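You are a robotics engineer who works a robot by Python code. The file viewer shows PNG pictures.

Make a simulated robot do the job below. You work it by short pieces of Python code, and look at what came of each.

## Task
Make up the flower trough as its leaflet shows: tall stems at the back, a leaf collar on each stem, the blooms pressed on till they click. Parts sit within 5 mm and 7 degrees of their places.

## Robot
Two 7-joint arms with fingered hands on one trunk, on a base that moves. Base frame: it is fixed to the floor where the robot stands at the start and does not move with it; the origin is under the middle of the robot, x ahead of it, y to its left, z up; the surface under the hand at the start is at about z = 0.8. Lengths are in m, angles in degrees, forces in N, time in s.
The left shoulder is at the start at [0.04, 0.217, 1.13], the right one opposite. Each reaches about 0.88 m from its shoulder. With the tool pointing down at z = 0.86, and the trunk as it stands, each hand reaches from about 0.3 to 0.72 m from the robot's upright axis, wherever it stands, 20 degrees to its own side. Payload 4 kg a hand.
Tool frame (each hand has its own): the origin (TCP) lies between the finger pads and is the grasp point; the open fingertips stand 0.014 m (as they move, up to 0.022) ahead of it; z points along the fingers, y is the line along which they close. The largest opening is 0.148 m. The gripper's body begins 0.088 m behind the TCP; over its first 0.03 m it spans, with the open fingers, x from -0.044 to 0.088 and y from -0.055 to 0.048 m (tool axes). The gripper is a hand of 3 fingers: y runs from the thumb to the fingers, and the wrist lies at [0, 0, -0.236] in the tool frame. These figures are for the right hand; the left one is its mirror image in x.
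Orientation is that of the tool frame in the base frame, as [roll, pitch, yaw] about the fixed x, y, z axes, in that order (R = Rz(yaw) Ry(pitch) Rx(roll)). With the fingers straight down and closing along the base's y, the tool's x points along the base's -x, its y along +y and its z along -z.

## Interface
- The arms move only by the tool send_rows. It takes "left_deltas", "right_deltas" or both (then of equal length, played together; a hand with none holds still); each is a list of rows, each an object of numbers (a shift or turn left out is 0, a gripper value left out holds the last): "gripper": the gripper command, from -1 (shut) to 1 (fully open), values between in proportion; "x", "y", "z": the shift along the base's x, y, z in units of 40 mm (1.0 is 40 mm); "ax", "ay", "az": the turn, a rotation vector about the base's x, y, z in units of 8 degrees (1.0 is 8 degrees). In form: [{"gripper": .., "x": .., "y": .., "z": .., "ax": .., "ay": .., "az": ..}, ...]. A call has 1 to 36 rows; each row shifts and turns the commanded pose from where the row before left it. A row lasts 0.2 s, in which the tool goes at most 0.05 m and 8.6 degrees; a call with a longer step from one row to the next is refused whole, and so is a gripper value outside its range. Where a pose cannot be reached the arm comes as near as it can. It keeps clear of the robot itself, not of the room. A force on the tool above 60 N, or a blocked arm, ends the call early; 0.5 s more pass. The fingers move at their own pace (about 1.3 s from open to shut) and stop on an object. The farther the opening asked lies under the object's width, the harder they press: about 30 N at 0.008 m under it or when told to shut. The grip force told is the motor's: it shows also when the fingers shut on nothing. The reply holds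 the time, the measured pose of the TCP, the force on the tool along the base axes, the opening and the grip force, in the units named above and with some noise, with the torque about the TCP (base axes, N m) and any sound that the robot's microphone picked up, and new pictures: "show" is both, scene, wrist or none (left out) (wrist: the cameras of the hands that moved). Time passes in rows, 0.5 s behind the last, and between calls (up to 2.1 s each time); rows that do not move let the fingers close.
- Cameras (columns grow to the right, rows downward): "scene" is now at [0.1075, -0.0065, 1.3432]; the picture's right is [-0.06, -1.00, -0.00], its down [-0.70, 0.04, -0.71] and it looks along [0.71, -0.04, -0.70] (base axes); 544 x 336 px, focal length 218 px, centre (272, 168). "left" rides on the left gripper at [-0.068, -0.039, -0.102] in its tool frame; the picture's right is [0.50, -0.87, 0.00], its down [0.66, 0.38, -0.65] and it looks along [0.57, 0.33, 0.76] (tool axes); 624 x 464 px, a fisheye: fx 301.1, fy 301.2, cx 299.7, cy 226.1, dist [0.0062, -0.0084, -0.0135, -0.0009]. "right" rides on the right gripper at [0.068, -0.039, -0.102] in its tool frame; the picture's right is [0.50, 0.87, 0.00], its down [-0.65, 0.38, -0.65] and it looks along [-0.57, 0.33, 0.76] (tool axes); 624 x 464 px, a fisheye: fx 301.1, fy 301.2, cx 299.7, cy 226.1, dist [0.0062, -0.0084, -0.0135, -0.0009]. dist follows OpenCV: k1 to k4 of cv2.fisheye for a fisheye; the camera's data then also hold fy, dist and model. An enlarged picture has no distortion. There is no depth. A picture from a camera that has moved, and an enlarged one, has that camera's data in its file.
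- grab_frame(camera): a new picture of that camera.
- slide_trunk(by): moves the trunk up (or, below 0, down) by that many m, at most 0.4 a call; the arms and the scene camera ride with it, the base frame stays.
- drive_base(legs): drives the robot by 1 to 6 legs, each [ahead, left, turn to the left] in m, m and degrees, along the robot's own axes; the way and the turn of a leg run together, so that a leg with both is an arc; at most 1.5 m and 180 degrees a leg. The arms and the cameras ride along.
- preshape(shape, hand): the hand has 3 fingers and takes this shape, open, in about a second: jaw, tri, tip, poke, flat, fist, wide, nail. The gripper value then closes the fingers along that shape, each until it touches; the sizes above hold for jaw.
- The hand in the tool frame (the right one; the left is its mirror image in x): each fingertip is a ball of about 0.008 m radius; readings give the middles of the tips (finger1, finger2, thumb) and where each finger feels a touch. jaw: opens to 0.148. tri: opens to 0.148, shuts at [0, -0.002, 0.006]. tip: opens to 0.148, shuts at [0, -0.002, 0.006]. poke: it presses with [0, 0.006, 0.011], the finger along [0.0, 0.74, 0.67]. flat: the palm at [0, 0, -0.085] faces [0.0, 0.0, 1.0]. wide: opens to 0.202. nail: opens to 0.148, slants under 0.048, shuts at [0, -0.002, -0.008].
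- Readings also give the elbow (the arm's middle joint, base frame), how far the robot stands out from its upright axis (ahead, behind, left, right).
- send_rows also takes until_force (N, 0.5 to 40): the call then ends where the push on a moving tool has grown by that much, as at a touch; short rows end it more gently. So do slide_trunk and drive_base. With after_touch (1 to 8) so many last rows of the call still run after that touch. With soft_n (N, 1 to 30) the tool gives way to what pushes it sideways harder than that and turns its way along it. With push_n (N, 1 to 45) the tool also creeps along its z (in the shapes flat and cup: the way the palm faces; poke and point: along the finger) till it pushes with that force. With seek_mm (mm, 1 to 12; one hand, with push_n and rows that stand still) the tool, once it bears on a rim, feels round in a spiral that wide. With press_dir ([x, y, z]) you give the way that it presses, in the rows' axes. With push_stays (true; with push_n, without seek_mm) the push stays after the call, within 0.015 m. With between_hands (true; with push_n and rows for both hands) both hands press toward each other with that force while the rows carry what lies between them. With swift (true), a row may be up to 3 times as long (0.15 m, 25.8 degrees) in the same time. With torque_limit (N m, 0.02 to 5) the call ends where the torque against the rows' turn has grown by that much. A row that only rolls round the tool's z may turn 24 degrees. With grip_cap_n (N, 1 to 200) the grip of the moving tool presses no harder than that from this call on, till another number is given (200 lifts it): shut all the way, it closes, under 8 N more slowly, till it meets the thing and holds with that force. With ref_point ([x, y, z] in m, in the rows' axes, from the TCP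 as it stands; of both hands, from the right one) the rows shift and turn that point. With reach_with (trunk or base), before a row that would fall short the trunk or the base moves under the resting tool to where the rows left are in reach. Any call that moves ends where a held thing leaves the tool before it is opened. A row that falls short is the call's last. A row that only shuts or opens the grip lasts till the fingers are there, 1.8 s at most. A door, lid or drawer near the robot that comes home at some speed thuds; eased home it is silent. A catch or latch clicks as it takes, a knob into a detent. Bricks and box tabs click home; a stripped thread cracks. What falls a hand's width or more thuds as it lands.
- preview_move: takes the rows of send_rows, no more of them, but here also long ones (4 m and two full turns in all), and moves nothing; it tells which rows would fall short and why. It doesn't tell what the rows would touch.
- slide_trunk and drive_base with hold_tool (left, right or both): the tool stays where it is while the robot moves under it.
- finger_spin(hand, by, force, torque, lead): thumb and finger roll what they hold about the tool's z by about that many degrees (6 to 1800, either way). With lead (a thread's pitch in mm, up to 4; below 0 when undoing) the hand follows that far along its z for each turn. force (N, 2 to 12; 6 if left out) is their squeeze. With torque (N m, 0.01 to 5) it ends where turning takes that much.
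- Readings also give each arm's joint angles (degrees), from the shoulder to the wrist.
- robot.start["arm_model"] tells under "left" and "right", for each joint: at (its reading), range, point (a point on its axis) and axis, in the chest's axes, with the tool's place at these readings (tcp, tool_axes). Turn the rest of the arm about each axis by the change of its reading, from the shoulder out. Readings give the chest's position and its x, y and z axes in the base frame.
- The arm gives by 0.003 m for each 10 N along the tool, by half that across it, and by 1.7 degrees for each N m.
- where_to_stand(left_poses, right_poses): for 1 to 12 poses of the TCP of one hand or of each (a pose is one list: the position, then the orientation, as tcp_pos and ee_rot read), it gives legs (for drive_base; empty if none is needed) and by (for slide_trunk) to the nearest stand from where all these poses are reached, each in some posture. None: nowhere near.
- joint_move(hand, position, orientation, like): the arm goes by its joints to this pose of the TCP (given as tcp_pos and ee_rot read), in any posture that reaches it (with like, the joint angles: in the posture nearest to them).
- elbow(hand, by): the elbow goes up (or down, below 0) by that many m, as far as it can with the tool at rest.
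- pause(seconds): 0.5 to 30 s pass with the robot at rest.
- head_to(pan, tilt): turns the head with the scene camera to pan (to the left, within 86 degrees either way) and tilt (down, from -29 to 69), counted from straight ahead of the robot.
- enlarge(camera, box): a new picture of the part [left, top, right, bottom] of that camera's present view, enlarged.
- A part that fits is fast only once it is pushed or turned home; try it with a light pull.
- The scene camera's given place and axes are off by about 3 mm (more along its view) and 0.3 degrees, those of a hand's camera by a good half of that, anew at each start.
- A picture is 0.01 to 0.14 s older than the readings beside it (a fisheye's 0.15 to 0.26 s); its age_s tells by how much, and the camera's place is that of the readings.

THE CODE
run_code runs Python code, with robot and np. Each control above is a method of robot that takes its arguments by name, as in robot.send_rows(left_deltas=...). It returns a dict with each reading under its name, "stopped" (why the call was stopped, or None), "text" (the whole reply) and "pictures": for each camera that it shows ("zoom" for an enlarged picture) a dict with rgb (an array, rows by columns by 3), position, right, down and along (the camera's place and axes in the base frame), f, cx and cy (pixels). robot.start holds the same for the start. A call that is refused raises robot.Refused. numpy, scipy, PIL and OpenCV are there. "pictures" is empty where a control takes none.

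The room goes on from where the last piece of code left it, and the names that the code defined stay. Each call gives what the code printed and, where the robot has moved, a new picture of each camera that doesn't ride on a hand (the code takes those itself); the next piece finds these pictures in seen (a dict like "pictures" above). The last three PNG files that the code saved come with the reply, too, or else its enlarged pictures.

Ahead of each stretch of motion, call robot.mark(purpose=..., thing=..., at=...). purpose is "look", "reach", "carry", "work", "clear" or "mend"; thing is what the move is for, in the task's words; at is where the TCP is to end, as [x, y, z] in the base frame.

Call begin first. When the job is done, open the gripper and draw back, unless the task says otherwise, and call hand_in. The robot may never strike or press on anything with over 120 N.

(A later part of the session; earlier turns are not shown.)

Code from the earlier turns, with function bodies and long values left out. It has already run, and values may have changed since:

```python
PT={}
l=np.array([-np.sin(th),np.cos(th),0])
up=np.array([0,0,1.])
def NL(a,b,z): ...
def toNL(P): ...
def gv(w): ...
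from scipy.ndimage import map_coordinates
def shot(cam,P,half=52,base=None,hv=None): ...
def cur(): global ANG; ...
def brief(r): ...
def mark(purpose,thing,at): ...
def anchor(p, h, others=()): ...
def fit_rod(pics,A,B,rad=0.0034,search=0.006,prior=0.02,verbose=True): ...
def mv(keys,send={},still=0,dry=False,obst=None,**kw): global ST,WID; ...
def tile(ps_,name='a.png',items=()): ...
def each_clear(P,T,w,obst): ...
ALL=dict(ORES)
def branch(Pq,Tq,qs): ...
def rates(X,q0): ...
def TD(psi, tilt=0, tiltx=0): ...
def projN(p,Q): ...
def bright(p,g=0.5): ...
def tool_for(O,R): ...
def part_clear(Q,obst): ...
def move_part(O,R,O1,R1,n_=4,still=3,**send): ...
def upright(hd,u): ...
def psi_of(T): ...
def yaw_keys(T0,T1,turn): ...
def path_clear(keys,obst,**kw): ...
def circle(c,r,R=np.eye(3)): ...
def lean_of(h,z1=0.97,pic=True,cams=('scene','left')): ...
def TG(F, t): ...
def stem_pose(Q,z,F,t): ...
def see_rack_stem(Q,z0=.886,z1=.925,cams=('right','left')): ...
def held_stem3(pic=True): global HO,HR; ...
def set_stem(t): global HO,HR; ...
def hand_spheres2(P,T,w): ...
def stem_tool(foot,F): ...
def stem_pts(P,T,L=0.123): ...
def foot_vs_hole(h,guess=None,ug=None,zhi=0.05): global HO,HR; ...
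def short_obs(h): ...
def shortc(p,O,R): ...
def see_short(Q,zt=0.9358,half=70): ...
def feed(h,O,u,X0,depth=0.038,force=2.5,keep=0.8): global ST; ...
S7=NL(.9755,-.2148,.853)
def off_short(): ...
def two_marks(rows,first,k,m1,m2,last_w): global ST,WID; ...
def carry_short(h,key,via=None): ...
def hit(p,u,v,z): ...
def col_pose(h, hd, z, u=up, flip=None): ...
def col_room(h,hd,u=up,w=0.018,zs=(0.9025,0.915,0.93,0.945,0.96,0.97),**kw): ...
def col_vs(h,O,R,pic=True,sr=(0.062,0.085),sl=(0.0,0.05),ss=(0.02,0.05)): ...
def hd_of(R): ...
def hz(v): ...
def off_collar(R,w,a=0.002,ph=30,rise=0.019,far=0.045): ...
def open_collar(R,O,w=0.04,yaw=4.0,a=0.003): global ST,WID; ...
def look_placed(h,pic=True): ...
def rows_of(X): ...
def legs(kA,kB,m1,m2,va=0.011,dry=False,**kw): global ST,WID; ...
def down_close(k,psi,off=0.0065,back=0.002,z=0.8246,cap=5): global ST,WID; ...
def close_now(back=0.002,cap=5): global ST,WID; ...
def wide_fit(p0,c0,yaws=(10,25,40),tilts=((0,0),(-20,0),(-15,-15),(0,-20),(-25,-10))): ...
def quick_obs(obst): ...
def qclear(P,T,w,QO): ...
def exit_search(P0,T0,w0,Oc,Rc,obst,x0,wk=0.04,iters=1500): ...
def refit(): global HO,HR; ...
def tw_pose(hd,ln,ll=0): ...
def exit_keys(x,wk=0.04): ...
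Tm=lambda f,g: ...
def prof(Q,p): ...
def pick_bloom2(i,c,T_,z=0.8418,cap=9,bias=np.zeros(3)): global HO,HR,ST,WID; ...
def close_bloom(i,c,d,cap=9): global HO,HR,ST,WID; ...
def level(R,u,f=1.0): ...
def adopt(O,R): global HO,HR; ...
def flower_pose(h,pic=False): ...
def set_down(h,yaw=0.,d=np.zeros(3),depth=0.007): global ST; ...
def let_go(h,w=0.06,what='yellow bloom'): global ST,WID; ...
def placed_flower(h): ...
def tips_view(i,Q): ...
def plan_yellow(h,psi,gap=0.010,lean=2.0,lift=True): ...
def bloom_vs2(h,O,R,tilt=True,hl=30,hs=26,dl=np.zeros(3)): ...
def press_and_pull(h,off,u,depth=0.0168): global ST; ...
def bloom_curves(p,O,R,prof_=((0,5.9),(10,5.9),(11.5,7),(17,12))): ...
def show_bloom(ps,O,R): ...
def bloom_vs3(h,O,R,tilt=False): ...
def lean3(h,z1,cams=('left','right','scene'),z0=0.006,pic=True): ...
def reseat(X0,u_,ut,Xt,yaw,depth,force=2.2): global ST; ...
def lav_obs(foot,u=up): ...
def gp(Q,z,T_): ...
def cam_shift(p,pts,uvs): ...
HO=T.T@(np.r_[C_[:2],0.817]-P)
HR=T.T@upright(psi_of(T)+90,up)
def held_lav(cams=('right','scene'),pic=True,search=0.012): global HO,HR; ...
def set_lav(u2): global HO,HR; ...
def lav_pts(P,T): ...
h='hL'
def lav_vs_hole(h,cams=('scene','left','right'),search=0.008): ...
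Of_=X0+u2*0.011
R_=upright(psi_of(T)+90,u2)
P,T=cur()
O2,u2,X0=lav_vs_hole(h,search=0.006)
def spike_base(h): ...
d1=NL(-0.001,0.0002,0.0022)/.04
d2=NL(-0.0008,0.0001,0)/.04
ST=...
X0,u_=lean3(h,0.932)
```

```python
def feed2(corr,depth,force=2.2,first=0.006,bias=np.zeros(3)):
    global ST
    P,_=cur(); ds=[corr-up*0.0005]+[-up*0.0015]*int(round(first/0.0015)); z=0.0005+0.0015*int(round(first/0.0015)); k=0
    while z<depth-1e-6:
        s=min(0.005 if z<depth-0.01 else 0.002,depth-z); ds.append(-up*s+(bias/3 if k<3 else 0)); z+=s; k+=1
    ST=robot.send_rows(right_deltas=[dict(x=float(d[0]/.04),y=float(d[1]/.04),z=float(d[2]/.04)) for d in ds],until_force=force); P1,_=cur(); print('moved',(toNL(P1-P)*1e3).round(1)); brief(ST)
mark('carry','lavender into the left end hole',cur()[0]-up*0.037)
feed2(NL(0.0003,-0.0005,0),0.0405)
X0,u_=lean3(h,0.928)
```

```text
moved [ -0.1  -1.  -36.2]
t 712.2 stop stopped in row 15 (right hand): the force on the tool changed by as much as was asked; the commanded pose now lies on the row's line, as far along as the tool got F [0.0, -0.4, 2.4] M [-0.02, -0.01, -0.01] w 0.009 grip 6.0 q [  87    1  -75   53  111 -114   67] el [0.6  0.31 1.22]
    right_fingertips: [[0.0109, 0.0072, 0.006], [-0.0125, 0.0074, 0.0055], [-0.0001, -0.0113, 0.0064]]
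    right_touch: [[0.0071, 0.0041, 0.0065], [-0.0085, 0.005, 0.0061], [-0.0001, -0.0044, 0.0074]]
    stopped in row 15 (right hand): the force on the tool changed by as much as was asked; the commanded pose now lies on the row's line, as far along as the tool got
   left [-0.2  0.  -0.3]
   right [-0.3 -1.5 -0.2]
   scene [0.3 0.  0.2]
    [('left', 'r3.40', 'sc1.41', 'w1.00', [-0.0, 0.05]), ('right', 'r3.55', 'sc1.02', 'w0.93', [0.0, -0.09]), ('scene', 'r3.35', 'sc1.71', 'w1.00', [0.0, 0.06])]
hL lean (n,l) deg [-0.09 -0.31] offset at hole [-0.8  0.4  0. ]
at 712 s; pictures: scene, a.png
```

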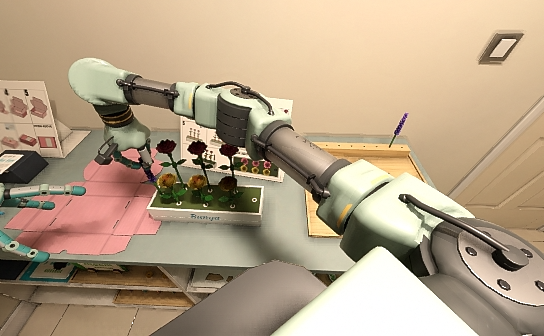

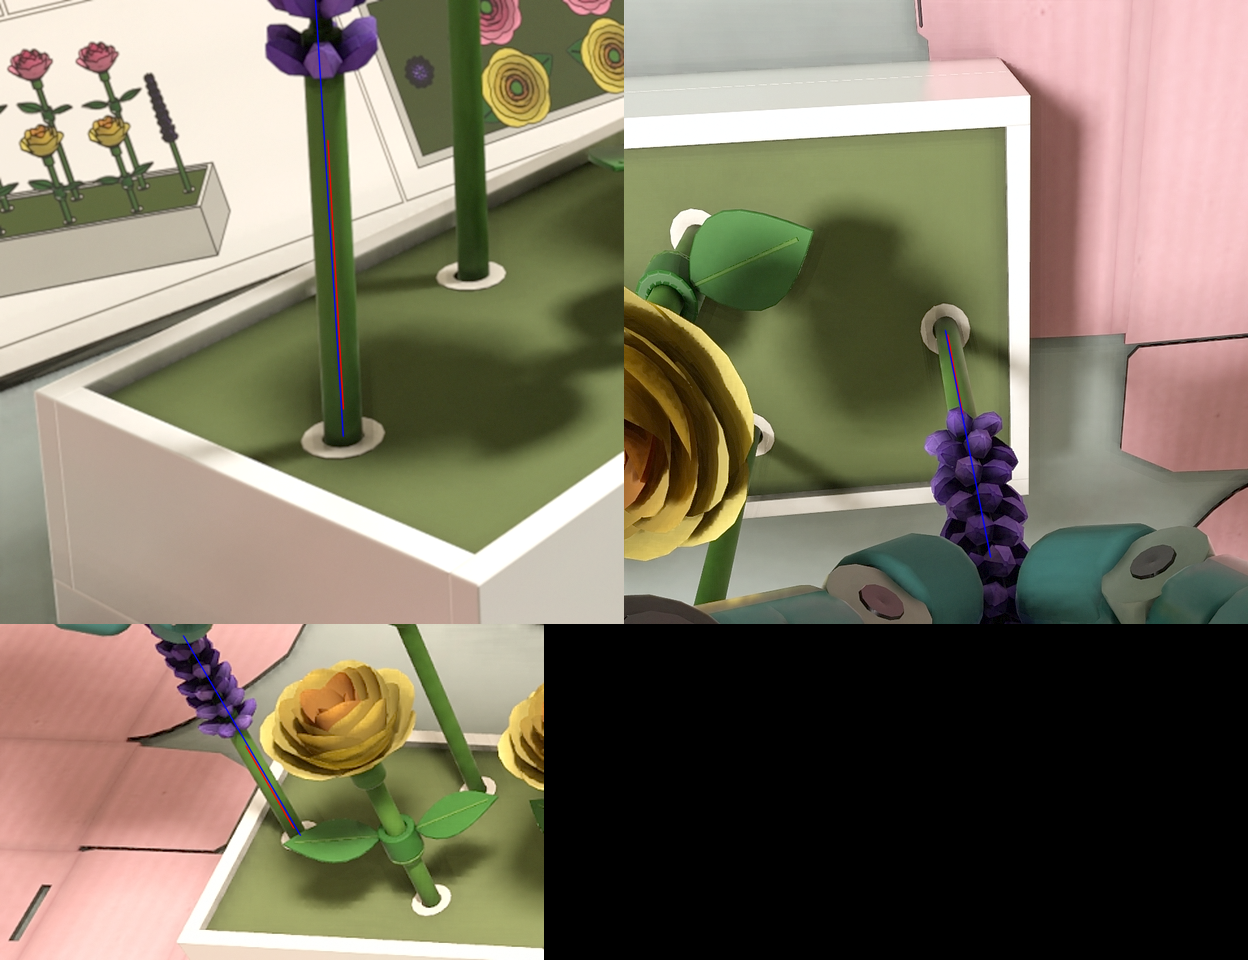

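```python
mark('clear','lavender in the left end hole',cur()[0]+up*0.035)
ST=robot.send_rows(right_deltas=[dict(gripper=gv(0.032)),{},{}]); WID=0.032; brief(ST)
X0,u_=lean3(h,0.928)
```

```text
t 713.7 stop None F [0.6, 0.0, -0.2] M [-0.01, -0.02, -0.02] w 0.0313 grip 0.1 q [  87    1  -75   53  111 -114   67] el [0.61 0.31 1.21]
    right_mean force: [-0.02, -0.12, 0.66]
    right_fingertips: [[0.0209, 0.0125, 0.0057], [-0.0206, 0.0117, 0.0061], [-0.0009, -0.0237, 0.0056]]
   left [-0.2  0.1 -0.4]
   right [ 0.4 -2.2  0. ]
   scene [0.4 0.  0.3]
    [('left', 'r3.40', 'sc1.49', 'w1.00', [-0.03, 0.07]), ('right', 'r3.50', 'sc1.10', 'w0.94', [0.04, -0.14]), ('scene', 'r3.35', 'sc1.61', 'w1.00', [-0.03, 0.08])]
hL lean (n,l) deg [ 0.38 -1.73] offset at hole [-0.5 -0.5  0. ]
at 714 s; pictures: scene, a.png
```

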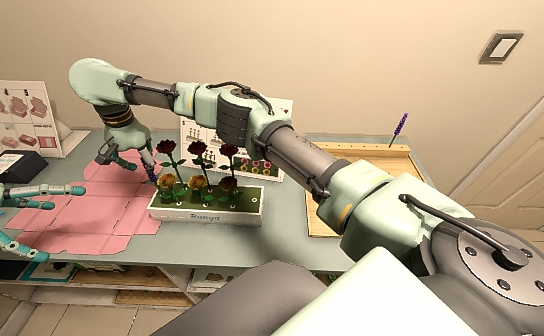

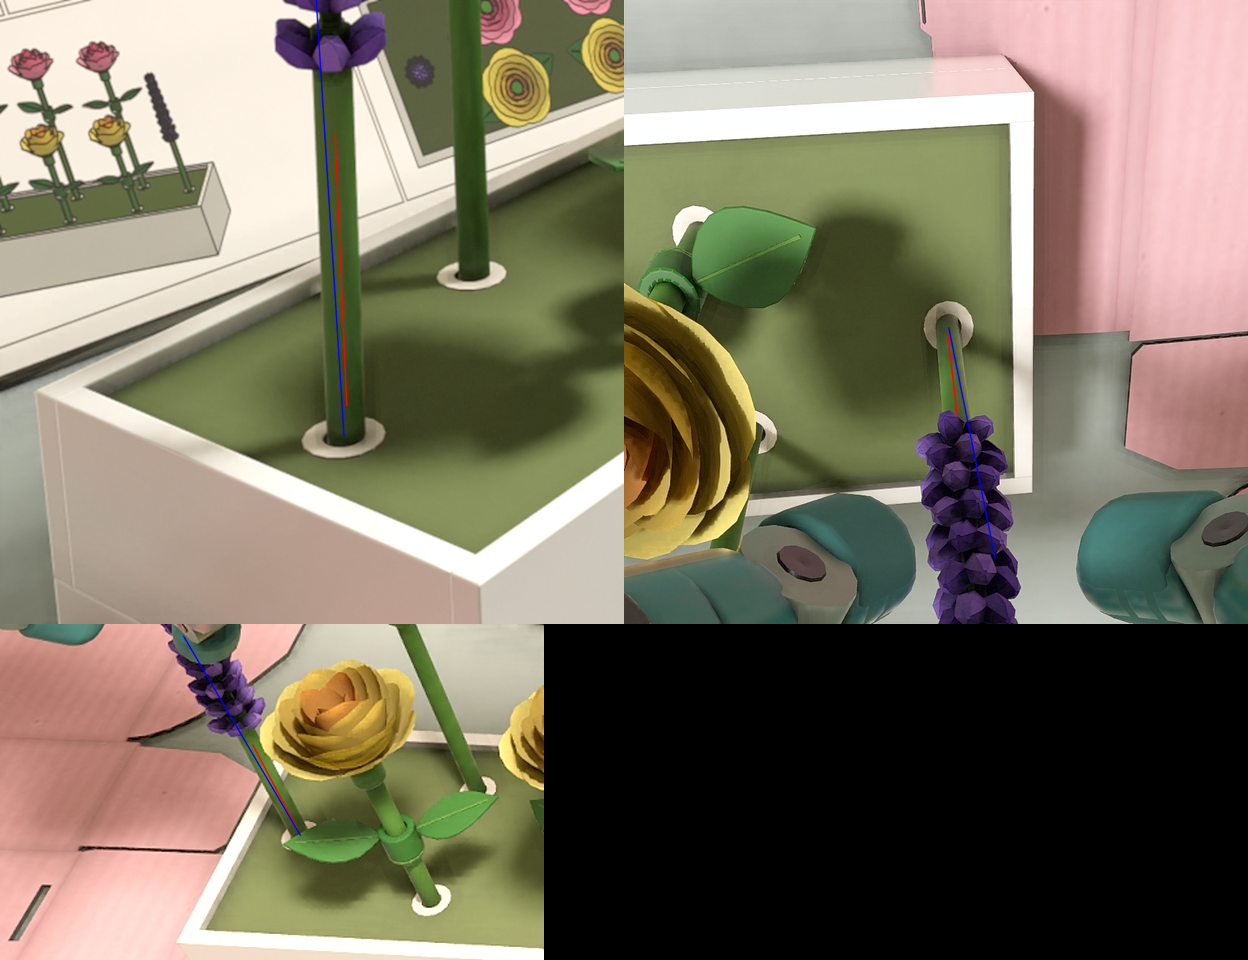

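```python
ALL['lavL']=lav_obs(X0-u_*0.043,u_); ALL['lavL']=(np.vstack([ALL['lavL'][0],ALL['lavL'][0][-30:]+u_*0.008]),0.0034)
# where the second spike stands, from the two fixed views
ps=[shot('scene',np.r_[S7[:2],.93],44),shot('left',np.r_[S7[:2],.95],30)]
A,B=fit_rod(ps,np.r_[S7[:2],.86],np.r_[S7[:2],.915],search=0.008); print(toNL(A),toNL(B))
tile([bright(p,0.8) for p in ps],items=[([np.r_[S7[:2],.853],np.r_[S7[:2],1.013]],(255,0,0))])
P,T=cur(); Tg=TD(-40,21); Pg=gp(S7,0.992,Tg); m=yaw_keys(T,Tg,(psi_of(Tg)-psi_of(T)+180)%360-180)
kA=[(P+NL(0,-.002,.02),T,0.034),(P+NL(-.003,-.003,.045),T,0.034)]
kB=[(P+NL(-.01,-.01,.085),T,0.036),(NL(.69,.50,1.125),m(.15),0.038),(NL(.76,.22,1.115),m(.5),0.04),(NL(.88,-.10,1.06),m(.92),0.04),(Pg+NL(-.04,.018,.04),Tg,0.04),(Pg+NL(-.014,.006,.034),Tg,0.04)]
legs(kA,kB,('clear','lavender in the left end hole'),('reach','second lavender'),dry=True,vmax=0.04,blend=0.025,ease=3)
```

```text
[('scene', 'r3.35', 'sc2.59', 'w0.95', [-0.0, -0.0]), ('left', 'r3.20', 'sc1.02', 'w0.54', [0.0, 0.0])]
[ 0.9778 -0.2185  0.86  ] [ 0.9784 -0.2189  0.915 ]
5 26 {'s7': (15.9, 31), 'cB1': (23.7, 0), 'pB1': (22.4, 2), 'pF1': (24.1, 0), 'lavL': (4.5, 0)}
[ 89.  83. -83.  50. 104. -90.  49.] q4max 113.0 [ 2.  7.  1. 11.  4.  4.  9.] 0.0001
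every row is in reach
right fingertips at the last pose, as now bent (base frame): [[0.844, -0.531, 1.031], [0.817, -0.562, 1.031], [0.804, -0.525, 1.018]]
at 714 s; pictures: scene, a.png
```

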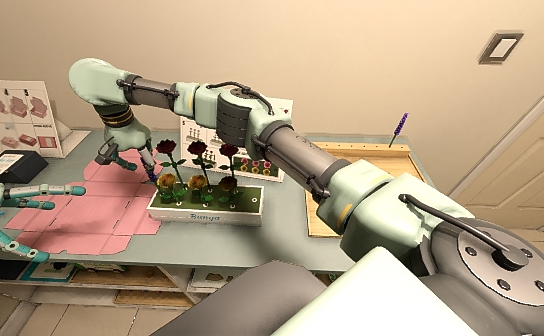

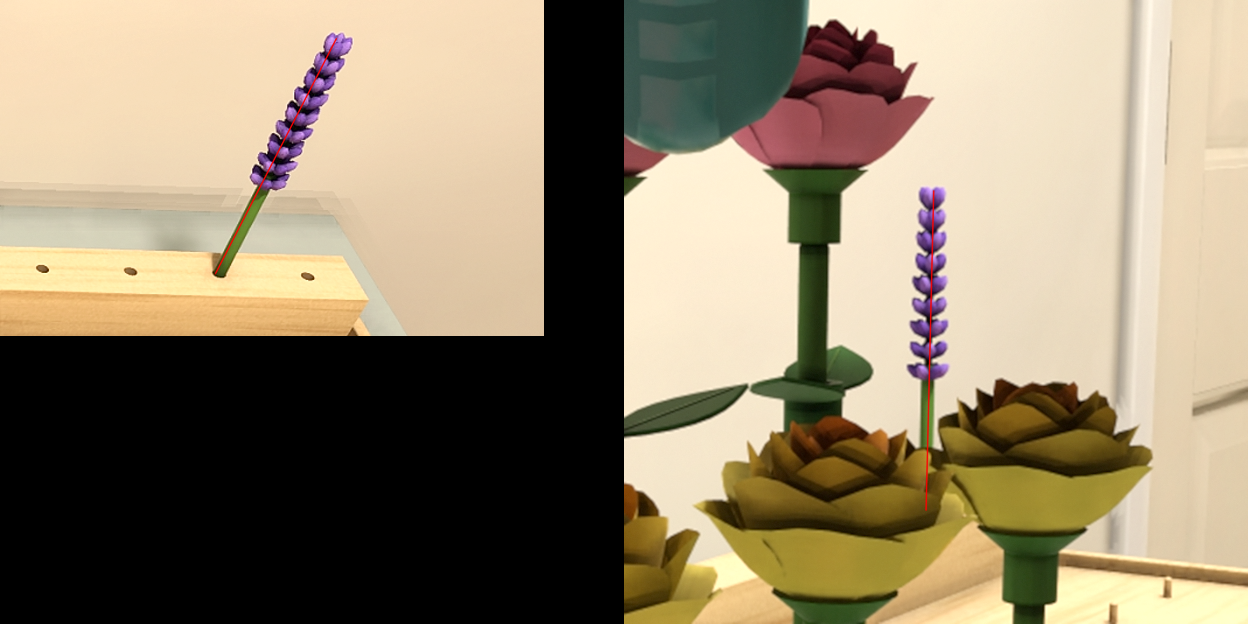

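```python
S7=NL(.977,-.2172,.853); ALL['s7']=lav_obs(np.r_[S7[:2],0.817]); Pg=gp(S7,0.992,Tg)
kB=kB[:4]+[(Pg+NL(-.04,.018,.04),Tg,0.04),(Pg+NL(-.014,.006,.034),Tg,0.04)]
legs(kA,kB,('clear','lavender in the left end hole'),('reach','second lavender'),vmax=0.04,blend=0.025,ease=3)
lean_of('hL',0.928,pic=False)
ps=[shot('right',np.r_[S7[:2],.96],90),shot('left',np.r_[S7[:2],.99],20),shot('scene',np.r_[S7[:2],.96],40)]
tile([bright(p,0.8) for p in ps],items=[([np.r_[S7[:2],.853],np.r_[S7[:2],1.013]],(255,0,0))])
```

```text
5 26 {'s7': (15.9, 31), 'cB1': (23.7, 0), 'pB1': (22.4, 2), 'pF1': (24.1, 0), 'lavL': (4.5, 0)}
[ 89.  82. -83.  48. 105. -90.  48.] q4max 113.0 [ 2.  7.  1. 11.  4.  4.  9.] 0.0002
every row is in reach
right fingertips at the last pose, as now bent (base frame): [[0.844, -0.534, 1.031], [0.818, -0.566, 1.031], [0.805, -0.529, 1.018]]
t 721.9 stop None F [0.1, 0.5, 0.2] M [0.02, -0.02, -0.02] w 0.0386 grip 0.1 q [ 87  83 -78  50 103 -91  50] el [ 0.6  -0.17  1.23]
    right_mean force: [0.12, 0.07, 0.0]
    right_fingertips: [[0.0238, 0.0135, 0.006], [-0.0243, 0.0145, 0.0061], [0.0003, -0.0279, 0.0064]]
at [ 0.963  -0.2117  1.0355]
hL lean (n,l) deg [ 0.24 -1.72] offset at hole [-0.5 -0.5  0. ]
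at 722 s; pictures: scene, a.png
```

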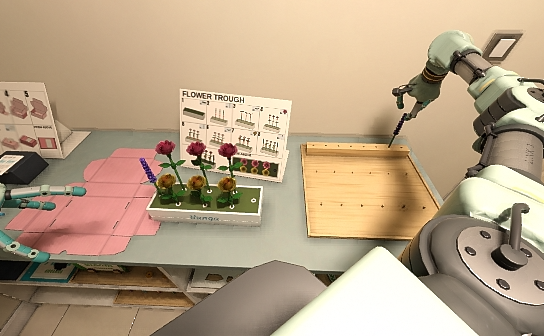

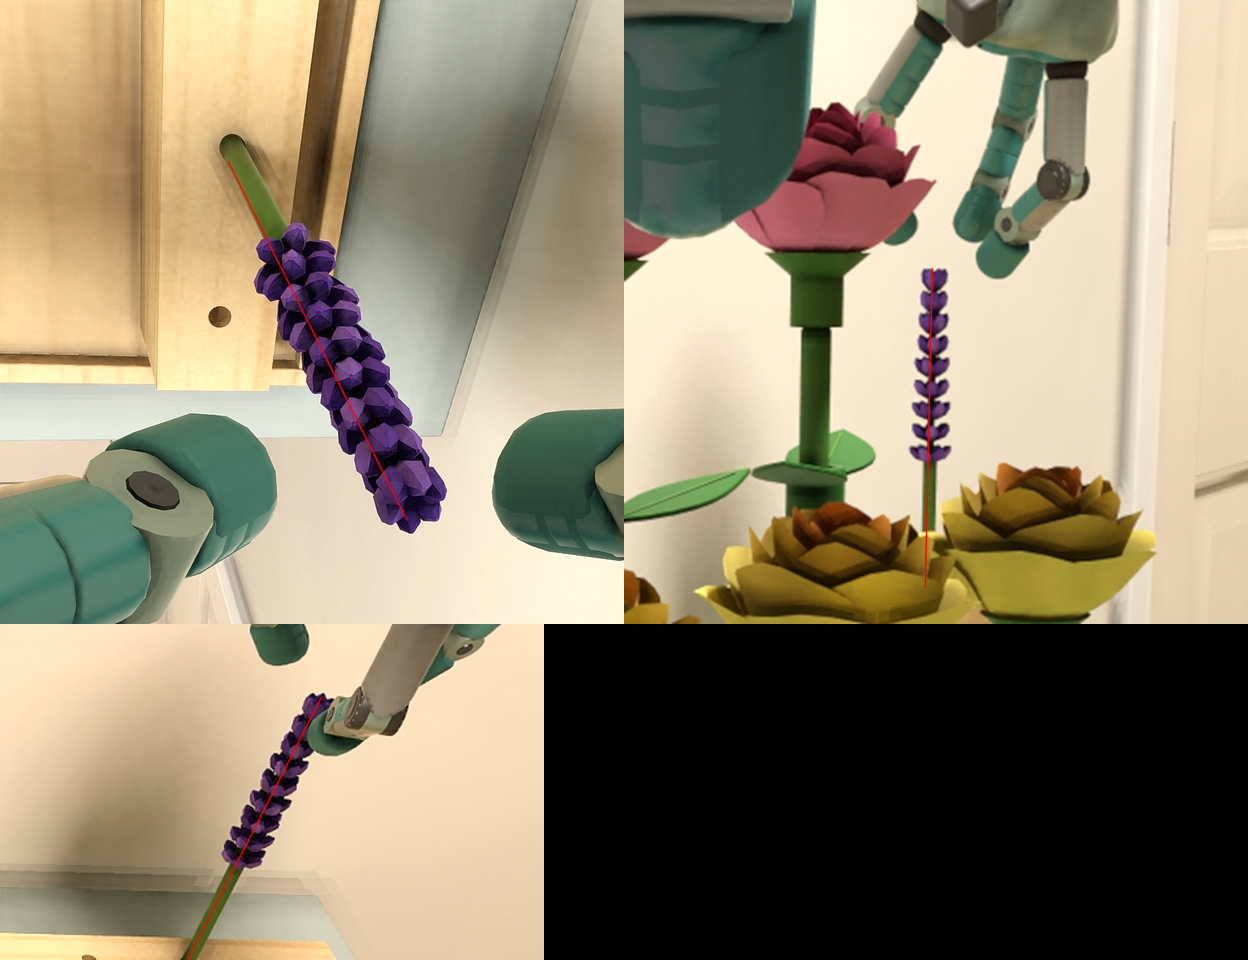

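```python
sh=cam_shift(ps[0],[np.r_[S7[:2],.853],np.r_[S7[:2],1.0105],np.r_[S7[:2],.853]-l*0.05166],[(232,146),(410,497),(220,317)])
P,T=cur(); corr=T@np.array([0.00055,0.00096,0]); d=np.r_[S7[:2],0.992]-(P+sh+corr+T[:,2]*0.006); print((toNL(d)*1e3).round(1))
d[2]=0.992-(P+T[:,2]*0.006)[2]+0.001
mark('reach','second lavender',P+d)
mv([(P+np.r_[d[:2]*0.8,d[2]*0.45],Tg,0.036),(P+d,Tg,0.034)],vmax=0.012,ease=2,blend=0.01,still=2)
P,T=cur(); C_=P+T[:,2]*0.006
ps=[shot('right',C_-up*0.02,90),shot('left',C_,14),shot('scene',C_,16)]
tile([bright(p,0.8) for p in ps],items=[([C_-up*0.14,C_+up*0.02],(255,0,0)),([C_],(255,255,0))])
```

```text
camera shift (n,l,z) mm [-0.6 -3.9 -0.9] resid px [-0.9  1.6  1.2 -0.3 -1.1 -1.3]
[ 11.5  -1.1 -37.4]
rows 7 at [ 0.9733 -0.2134  0.9944] err mm [-1.2 -0.6 -4.2]
t 723.6 stop None F [-0.3, -0.2, 0.2] M [0.01, -0.02, -0.03] w 0.0339 grip 0.0 q [ 81  80 -80  45 104 -83  45] el [ 0.61 -0.16  1.22]
    right_mean force: [0.03, 0.12, -0.27]
    right_fingertips: [[0.0211, 0.0122, 0.006], [-0.0217, 0.013, 0.0062], [-0.0004, -0.0261, 0.0056]]
at 724 s; pictures: scene, a.png
```

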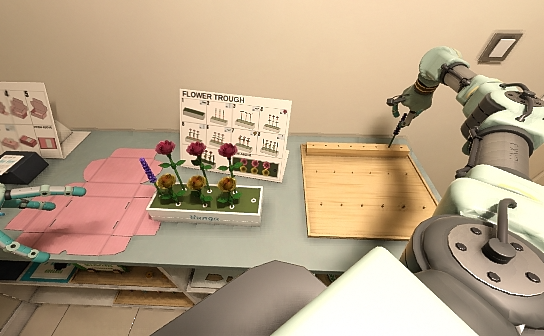

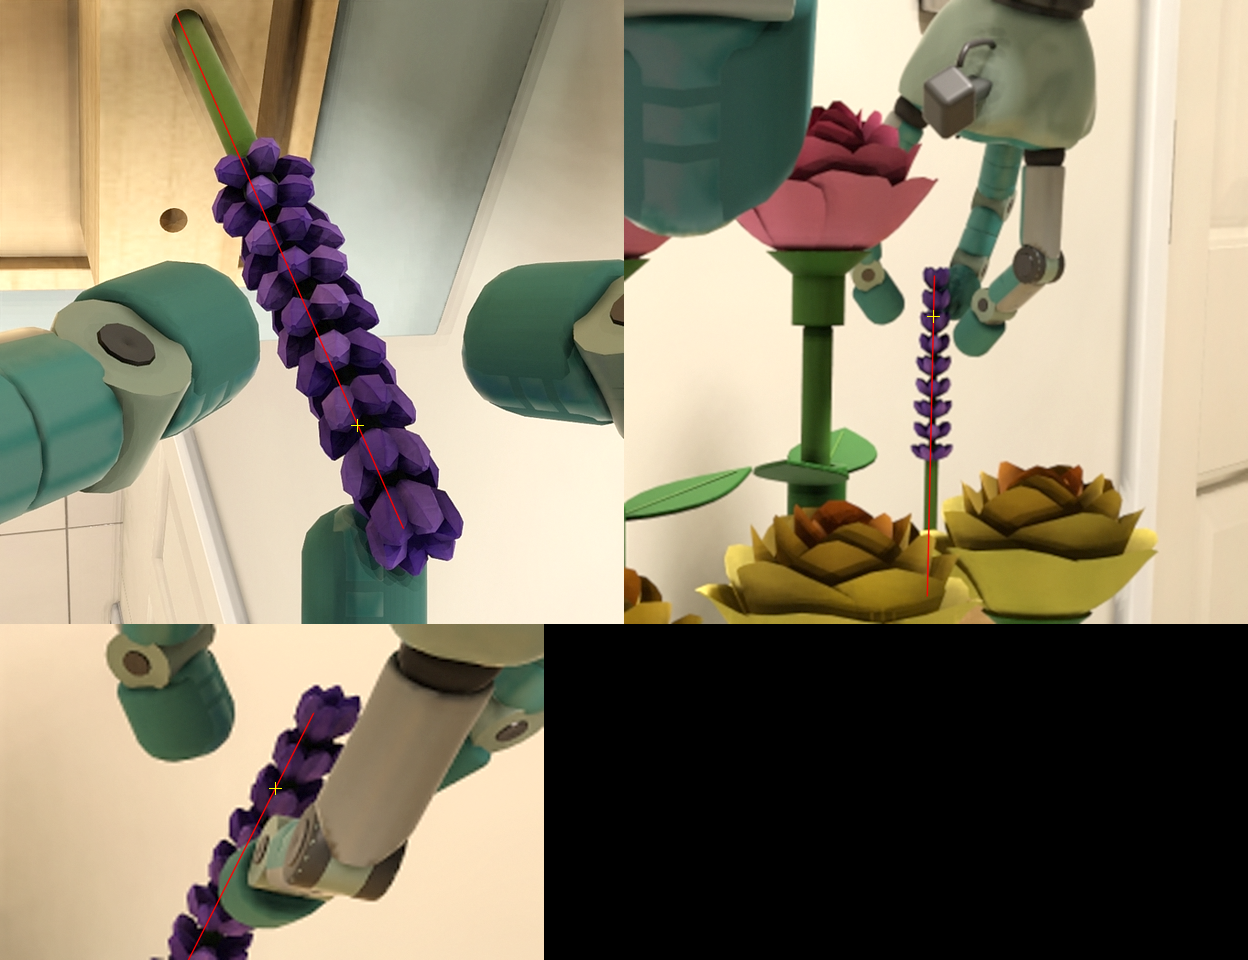

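```python
ST=robot.send_rows(right_deltas=[dict(gripper=-1.0),{},{}],grip_cap_n=6); WID=0.; brief(ST)
ok=all(isinstance(t_,(list,tuple)) for t_ in ST['right_touch']) and ST['right_width']>0.005
if ok:
    P,T=cur(); C_=P+T[:,2]*0.006; del ALL['s7']; LL=C_[2]-0.8105; set_lav(up)
    mark('carry','second lavender into the right end hole',P+up*0.06)
    ST=robot.send_rows(right_deltas=[dict(z=s/.04) for s in (.003,.005,.006,.006,.007,.007,.008,.008,.007,.005)]+[{},{}],until_force=4.0); brief(ST)
    O2,u2=held_lav(search=0.02)
```

```text
t 725.1 stop None F [-0.7, 0.1, -1.1] M [0.04, 0.04, 0.0] w 0.0107 grip 5.9 q [ 81  80 -80  45 104 -83  45] el [ 0.61 -0.16  1.22]
    right_mean force: [-0.09, 0.29, 0.07]
    right_fingertips: [[0.0126, 0.0068, 0.0061], [-0.013, 0.007, 0.0046], [-0.0002, -0.0112, 0.0067]]
    right_touch: [[0.0065, 0.0057, 0.0056], [-0.0061, 0.0064, 0.0045], [0.0013, -0.0062, 0.0077]]
t 728.3 stop None F [-0.1, 0.7, 0.1] M [0.0, 0.0, -0.03] w 0.0103 grip 5.7 q [ 90  80 -75  44 102 -96  48] el [ 0.61 -0.16  1.24]
    right_mean force: [-0.23, -0.24, -0.14]
    right_fingertips: [[0.0126, 0.0068, 0.0061], [-0.0136, 0.0076, 0.0058], [-0.0002, -0.0112, 0.0067]]
    right_touch: [[0.0067, 0.0051, 0.005], [-0.0065, 0.0064, 0.0063], [0.0014, -0.0046, 0.0084]]
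    [('right', 'r3.65', 'sc0.50', 'w0.44', [0.01, 0.0]), ('scene', 'r3.30', 'sc2.43', 'w0.92', [-0.0, -0.0])]
foot [ 0.9873 -0.2185  0.8734] lean [-2.1  0.2] axis in tool [-0.01   0.322 -0.947]
at 728 s; pictures: scene, a.png
```

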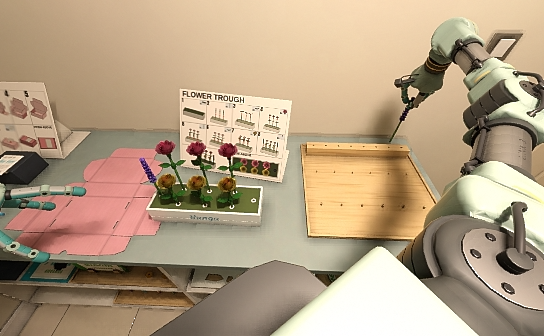

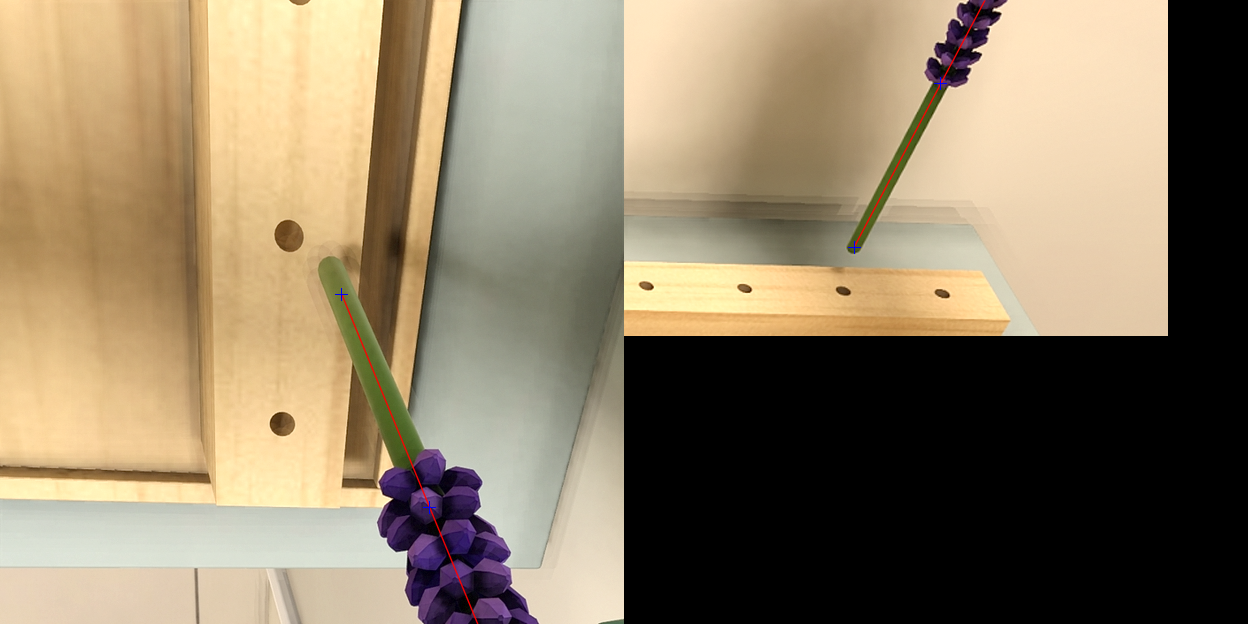

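```python
h='hR'; P,T=cur(); e_=np.array([-0.008,np.sin(np.radians(16.5)),-np.cos(np.radians(16.5))]); e_/=np.linalg.norm(e_); set_lav(T@e_); LL=0.180; set_lav(T@e_)
for psi in (30,45,60,70):
    Pt,Tt=tool_for(PT[h]+up*0.012,upright(psi+90,up)); q,e=branch(Pt,Tt,[100,55,-92,120,118,-98,60]); c=toNL(Pt+Tt@np.array([.068,-.039,-.102])-PT[h])
    print(psi,q.round(),'cam az %.0f'%(np.degrees(np.arctan2(c[1],c[0]))%360),{k:v for k,v in each_clear(Pt,Tt,0.012,ALL).items() if v<40},'down',{k:v for k,v in each_clear(Pt-up*0.048,Tt,0.012,ALL).items() if v<40},'open',{k:v for k,v in each_clear(Pt-up*0.048,Tt,0.032,ALL).items() if v<40})
Pt,Tt=tool_for(PT[h]+up*0.012,upright(55+90,up)); m=yaw_keys(T,Tt,(psi_of(Tt)-psi_of(T)+180)%360-180)
keys=[(P+NL(-.018,.008,.012),T),(NL(.86,-.08,1.08),m(.25)),(NL(.73,.14,1.085),m(.75)),(Pt+NL(-.005,-.06,.012),m(.98)),(Pt+NL(0,-.012,.004),Tt),(Pt,Tt)]
WID=0.012; X=path_clear(keys,ALL,vmax=0.036,blend=0.03,ease=3); WID=0.; Q,rt,e=rates(X,ST['right_joint angles']); print(Q[::3].round(),Q[:,3].max(),rt.round(),e)
print([part_clear(lav_pts(x[0],x[1]),ALL) for x in X])
```

```text
30 [104.  54. -96. 124. 116. -98.  86.] cam az 186 {'pB3': 25.1} down {'cB3': 33.8, 'pB3': 24.5, 'pF3': 35.5} open {'B3': 39.6, 'cB3': 31.0, 'pB3': 23.0, 'pF3': 29.4}
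45 [101.  56. -92. 123. 118. -96.  67.] cam az 201 {'pB3': 27.8} down {'cB3': 31.1, 'pB3': 31.3, 'pF3': 36.1} open {'cB3': 26.4, 'pB3': 30.7, 'pF3': 30.4}
60 [ 98.  57. -88. 120. 121. -96.  48.] cam az 216 {'pB3': 24.6} down {'cB3': 29.0, 'pB3': 23.1, 'pF3': 37.5} open {'B3': 38.3, 'cB3': 23.0, 'pB3': 21.4, 'pF3': 32.8}
70 [ 97.  57. -86. 118. 124. -96.  35.] cam az 226 {'pB3': 22.7} down {'B3': 37.4, 'cB3': 28.0, 'pB3': 16.9, 'pF3': 38.7} open {'B3': 32.3, 'cB3': 21.5, 'pB3': 14.6, 'pF3': 34.9}
20 rows {'pB3': (25.6, 20)}
[[  90.   78.  -75.   41.  101.  -96.   47.]
 [  89.   88.  -76.   69.  107. -102.   59.]
 [  89.   94.  -76.   93.  114. -105.   64.]
 [  90.   93.  -75.  109.  119. -106.   62.]
 [  91.   88.  -74.  120.  124. -107.   60.]
 [  91.   77.  -74.  126.  126. -107.   59.]
 [  90.   62.  -75.  124.  125. -106.   58.]] 126.89341543831911 [ 1.  6.  1. 11.  3.  3.  5.] 0.00019997079879056402
[(19, 'rack'), (24, 'rack'), (31, 'rack'), (37, 'rack'), (51, 'rack'), (69, 'rack'), (85, 'floor'), (86, 'floor'), (86, 'floor'), (87, 'floor'), (87, 'floor'), (88, 'floor'), (84, 'tray'), (79, 'tray'), (81, 'tray'), (91, 'tray'), (77, 'trough'), (48, 'trough'), (18, 'trough'), (10, 'trough'), (7, 'trough')]
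at 728 s; pictures: none, as the robot has not moved
```

```python
Pt,Tt=tool_for(PT[h]+up*0.013,upright(60+90,up)); m=yaw_keys(T,Tt,(psi_of(Tt)-psi_of(T)+180)%360-180)
keys=[(P+NL(-.018,.008,.012),T),(NL(.86,-.08,1.08),m(.25)),(NL(.73,.14,1.085),m(.75)),(Pt+NL(-.005,-.06,.012),m(.98)),(Pt+NL(0,-.012,.004),Tt),(Pt,Tt)]
mark('carry','second lavender into the right end hole',Pt)
mv(keys,vmax=0.036,blend=0.03,ease=3,still=3)
def lav_vs_hole2(h,cams=('scene','right'),search=0.014,zhi=0.07):
    P,T=cur(); O=P+T@HO; u=T@HR[:,2]; H=PT[h]; ps=[]
    for cam in cams:
        p=shot(cam,H+up*0.035,{'scene':26,'left':30,'right':44}[cam]); a_=anchor(p,h,[k for k in PT if k[0]=='h' and k!=h]); print('   anchor',cam,None if a_ is None else (toNL(a_['shift'])*1e3).round(1)); ps.append(a_ or p)
    A,B=fit_rod(ps,O+u*0.008,O+u*zhi,search=search); u2=(B-A)/np.linalg.norm(B-A); O2=A-u2*0.008
    X0=A+u2*(H[2]-A[2])/u2[2]; print('   foot (assumed) above mouth %.1f mm'%((O2[2]-H[2])*1e3),'lean',np.degrees(toNL(u2)[:2]).round(1),'axis at mouth (n,l) mm',(toNL(X0-H)*1e3).round(2),'foot',(toNL(O2-H)*1e3).round(2))
    pl=shot('left',H+up*0.035,26); pl=anchor(pl,'hF3',('hF2',)) or pl
    tile([bright(p,0.8) for p in ps+[pl]],items=[([O2,B],(255,0,0)),(circle(O2,0.0034),(255,255,0)),([H],(0,0,255))]); return O2,u2,X0
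O2,u2,X0=lav_vs_hole2(h)
```

```text
rows 23 at [0.6735 0.3122 1.0667] err mm [-0.5 -1.7  0.9]
t 733.7 stop None F [-0.2, -0.6, -0.4] M [0.03, -0.02, -0.03] w 0.0114 grip 6.7 q [  89   57  -75  121  123 -104   52] el [ 0.68 -0.03  1.23]
    right_mean force: [0.11, -0.1, 0.14]
    right_fingertips: [[0.0118, 0.0083, 0.0054], [-0.0121, 0.0073, 0.0051], [0.001, -0.0105, 0.0065]]
    right_touch: [[0.007, 0.0064, 0.0043], [-0.0066, 0.0071, 0.0048], [0.0012, -0.0049, 0.0078]]
   anchor scene [0.2 0.1 0.2]
   anchor right [ 0.8 -1.2 -0. ]
    [('scene', 'r3.15', 'sc0.92', 'w1.00', [-0.0, 0.0]), ('right', 'r3.50', 'sc0.85', 'w0.98', [0.0, 0.0])]
   foot (assumed) above mouth 13.9 mm lean [0.9 0.1] axis at mouth (n,l) mm [-3.1 -0.   0. ] foot [-2.88  0.01 13.93]
at 734 s; pictures: scene, a.png
```

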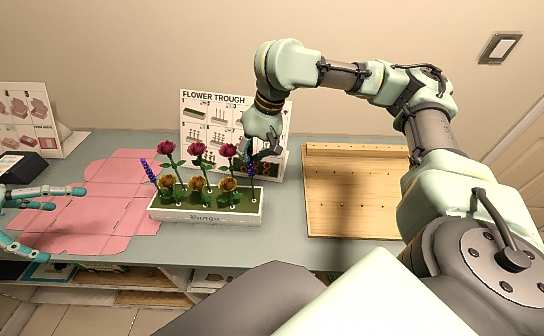

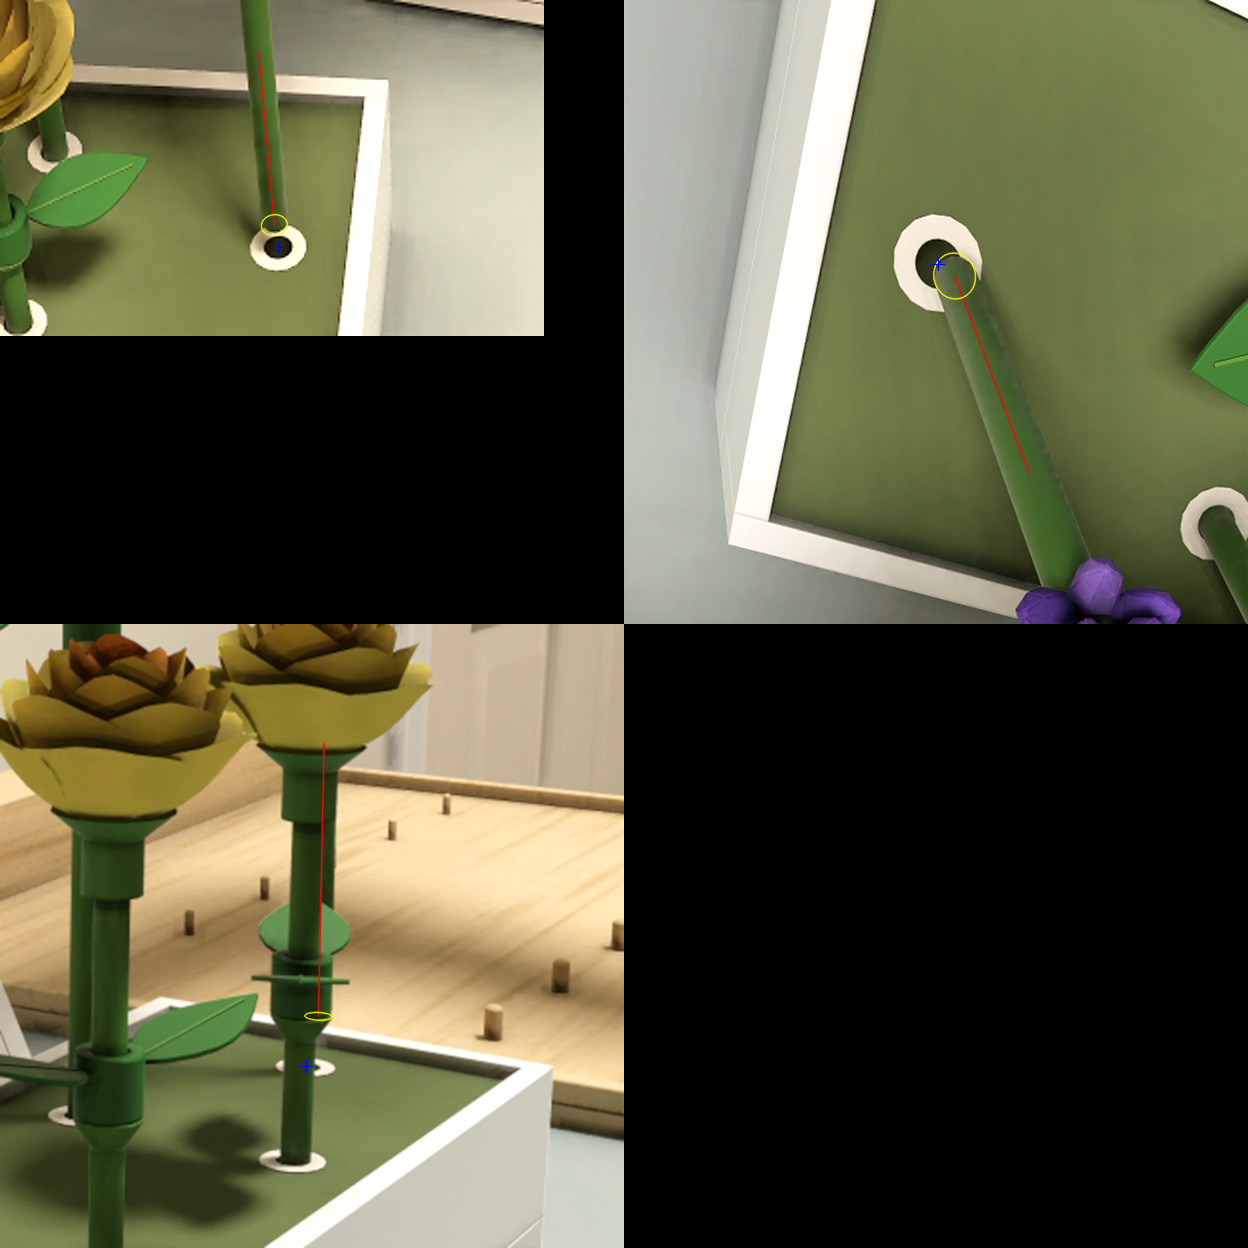

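```python
P,T=cur(); R_=upright(psi_of(T)+90,u2); ut=up+NL(0,-0.006,0); ut/=np.linalg.norm(ut); Ot=PT[h]+up*0.006
move_part(O2,R_,Ot,level(R_,ut),n_=4,still=3); adopt(Ot,level(R_,ut))
O2,u2,X0=lav_vs_hole2(h,search=0.006)
```

```text
at [0.6737 0.3107 1.0616] err mm [ 0.1 -0.2  2.9] deg [-0.42  0.09  0.02]
t 735.7 stop None F [-0.7, 0.2, -0.7] M [-0.05, 0.02, -0.02] w 0.0123 grip 5.8 q [  88   58  -75  122  121 -104   52] el [ 0.68 -0.03  1.23]
    right_mean force: [0.05, -0.1, -0.3]
    right_fingertips: [[0.0118, 0.0083, 0.0054], [-0.0133, 0.008, 0.0052], [-0.0003, -0.0103, 0.0048]]
    right_touch: [[0.0066, 0.0059, 0.0049], [-0.0068, 0.0068, 0.005], [0.0012, -0.0048, 0.007]]
   anchor scene [0.2 0.1 0.1]
   anchor right [-0.4 -1.9 -0.5]
    [('scene', 'r3.40', 'sc0.82', 'w1.00', [-0.0, -0.0]), ('right', 'r3.55', 'sc0.85', 'w0.91', [-0.0, -0.0])]
   foot (assumed) above mouth 6.0 mm lean [-0.3  1.1] axis at mouth (n,l) mm [ 1.63 -3.93  0.  ] foot [ 1.6  -3.82  5.98]
at 736 s; pictures: scene, a.png
```

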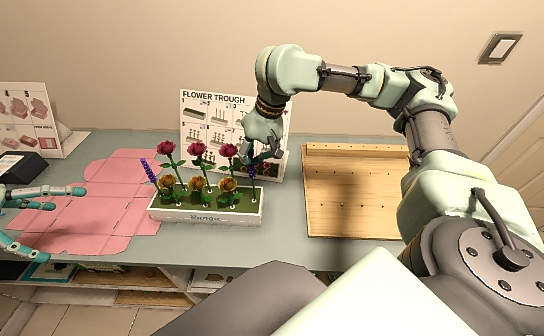

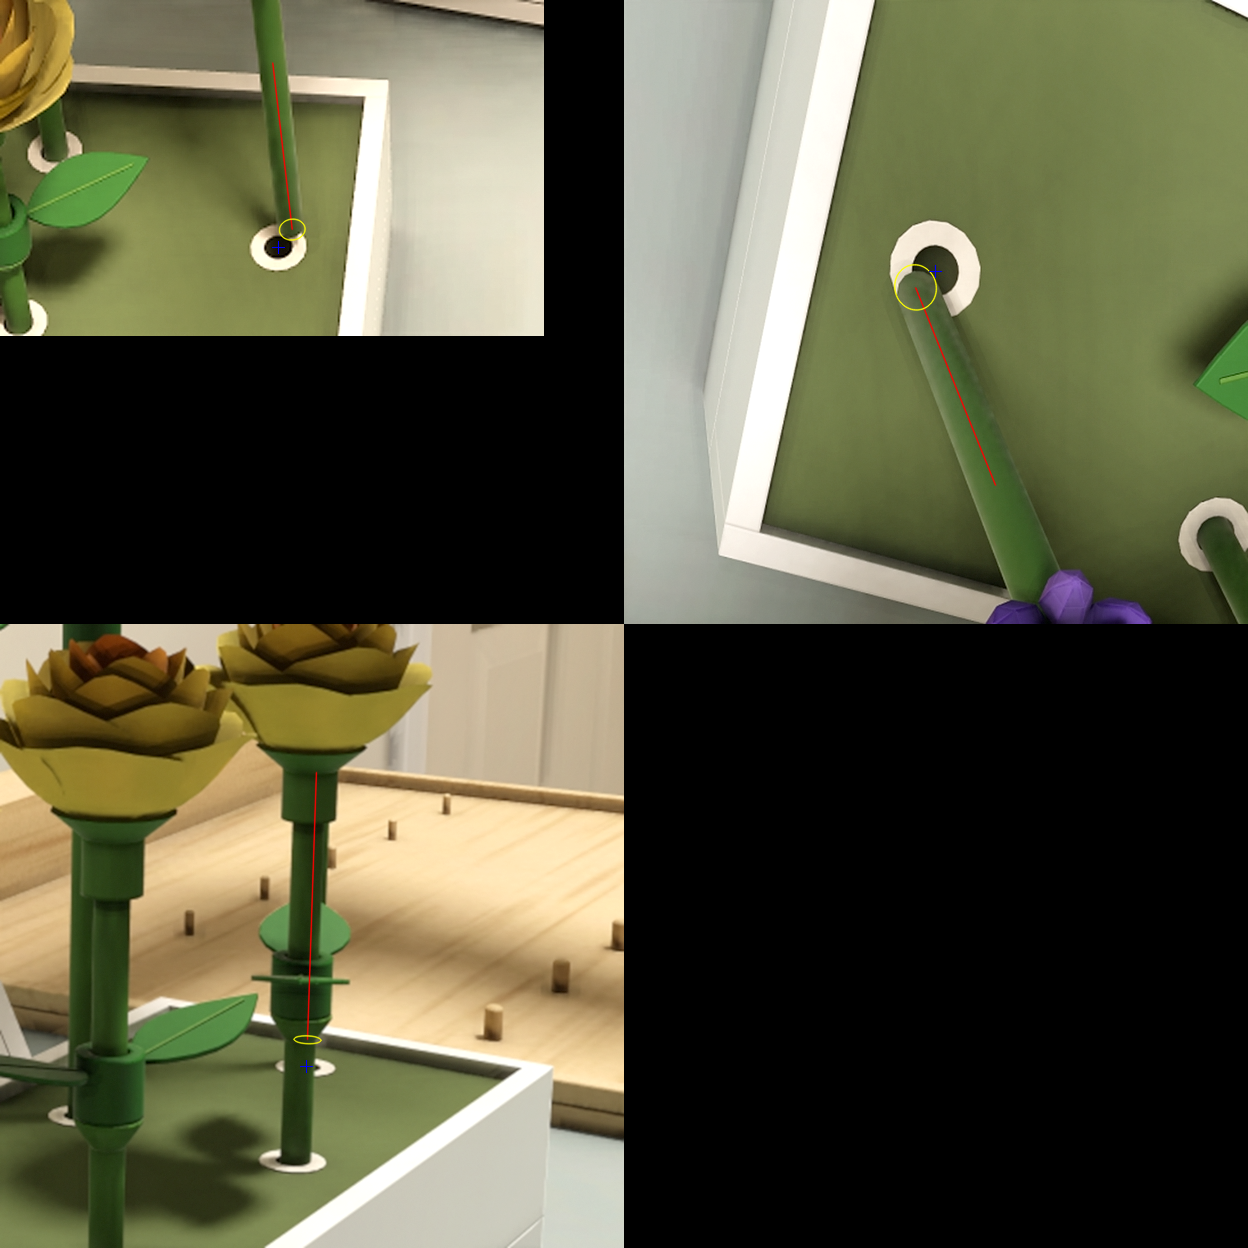

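```python
P,T=cur(); R_=upright(psi_of(T)+90,u2); Ot=PT[h]+up*0.0035+(O2-X0)*np.array([1,1,0])*0.6
move_part(O2,R_,Ot,R_,n_=3,still=3); adopt(Ot,R_)
O2,u2,X0=lav_vs_hole2(h,search=0.006)
```

```text
at [0.6715 0.3146 1.0551] err mm [-0.5  0.2 -4.1] deg [-0.01  0.08 -0.01]
t 737.5 stop None F [-0.6, -0.8, -0.6] M [-0.02, 0.0, -0.01] w 0.0105 grip 6.2 q [  87   57  -75  122  121 -103   53] el [ 0.68 -0.03  1.23]
    right_mean force: [0.05, 0.2, -0.21]
    right_fingertips: [[0.0128, 0.0074, 0.0065], [-0.0137, 0.0083, 0.0059], [-0.0004, -0.0097, 0.0061]]
    right_touch: [[0.0061, 0.0062, 0.005], [-0.0068, 0.0075, 0.0056], [0.001, -0.0052, 0.0074]]
   anchor scene [0.2 0.1 0.2]
   anchor right [ 1.  -1.5 -0. ]
    [('scene', 'r3.40', 'sc0.75', 'w1.00', [0.0, 0.0]), ('right', 'r3.50', 'sc0.81', 'w0.95', [0.0, 0.0])]
   foot (assumed) above mouth 3.4 mm lean [-0.2 -0.4] axis at mouth (n,l) mm [-1.22  3.54  0.  ] foot [-1.23  3.51  3.43]
at 737 s; pictures: scene, a.png
```

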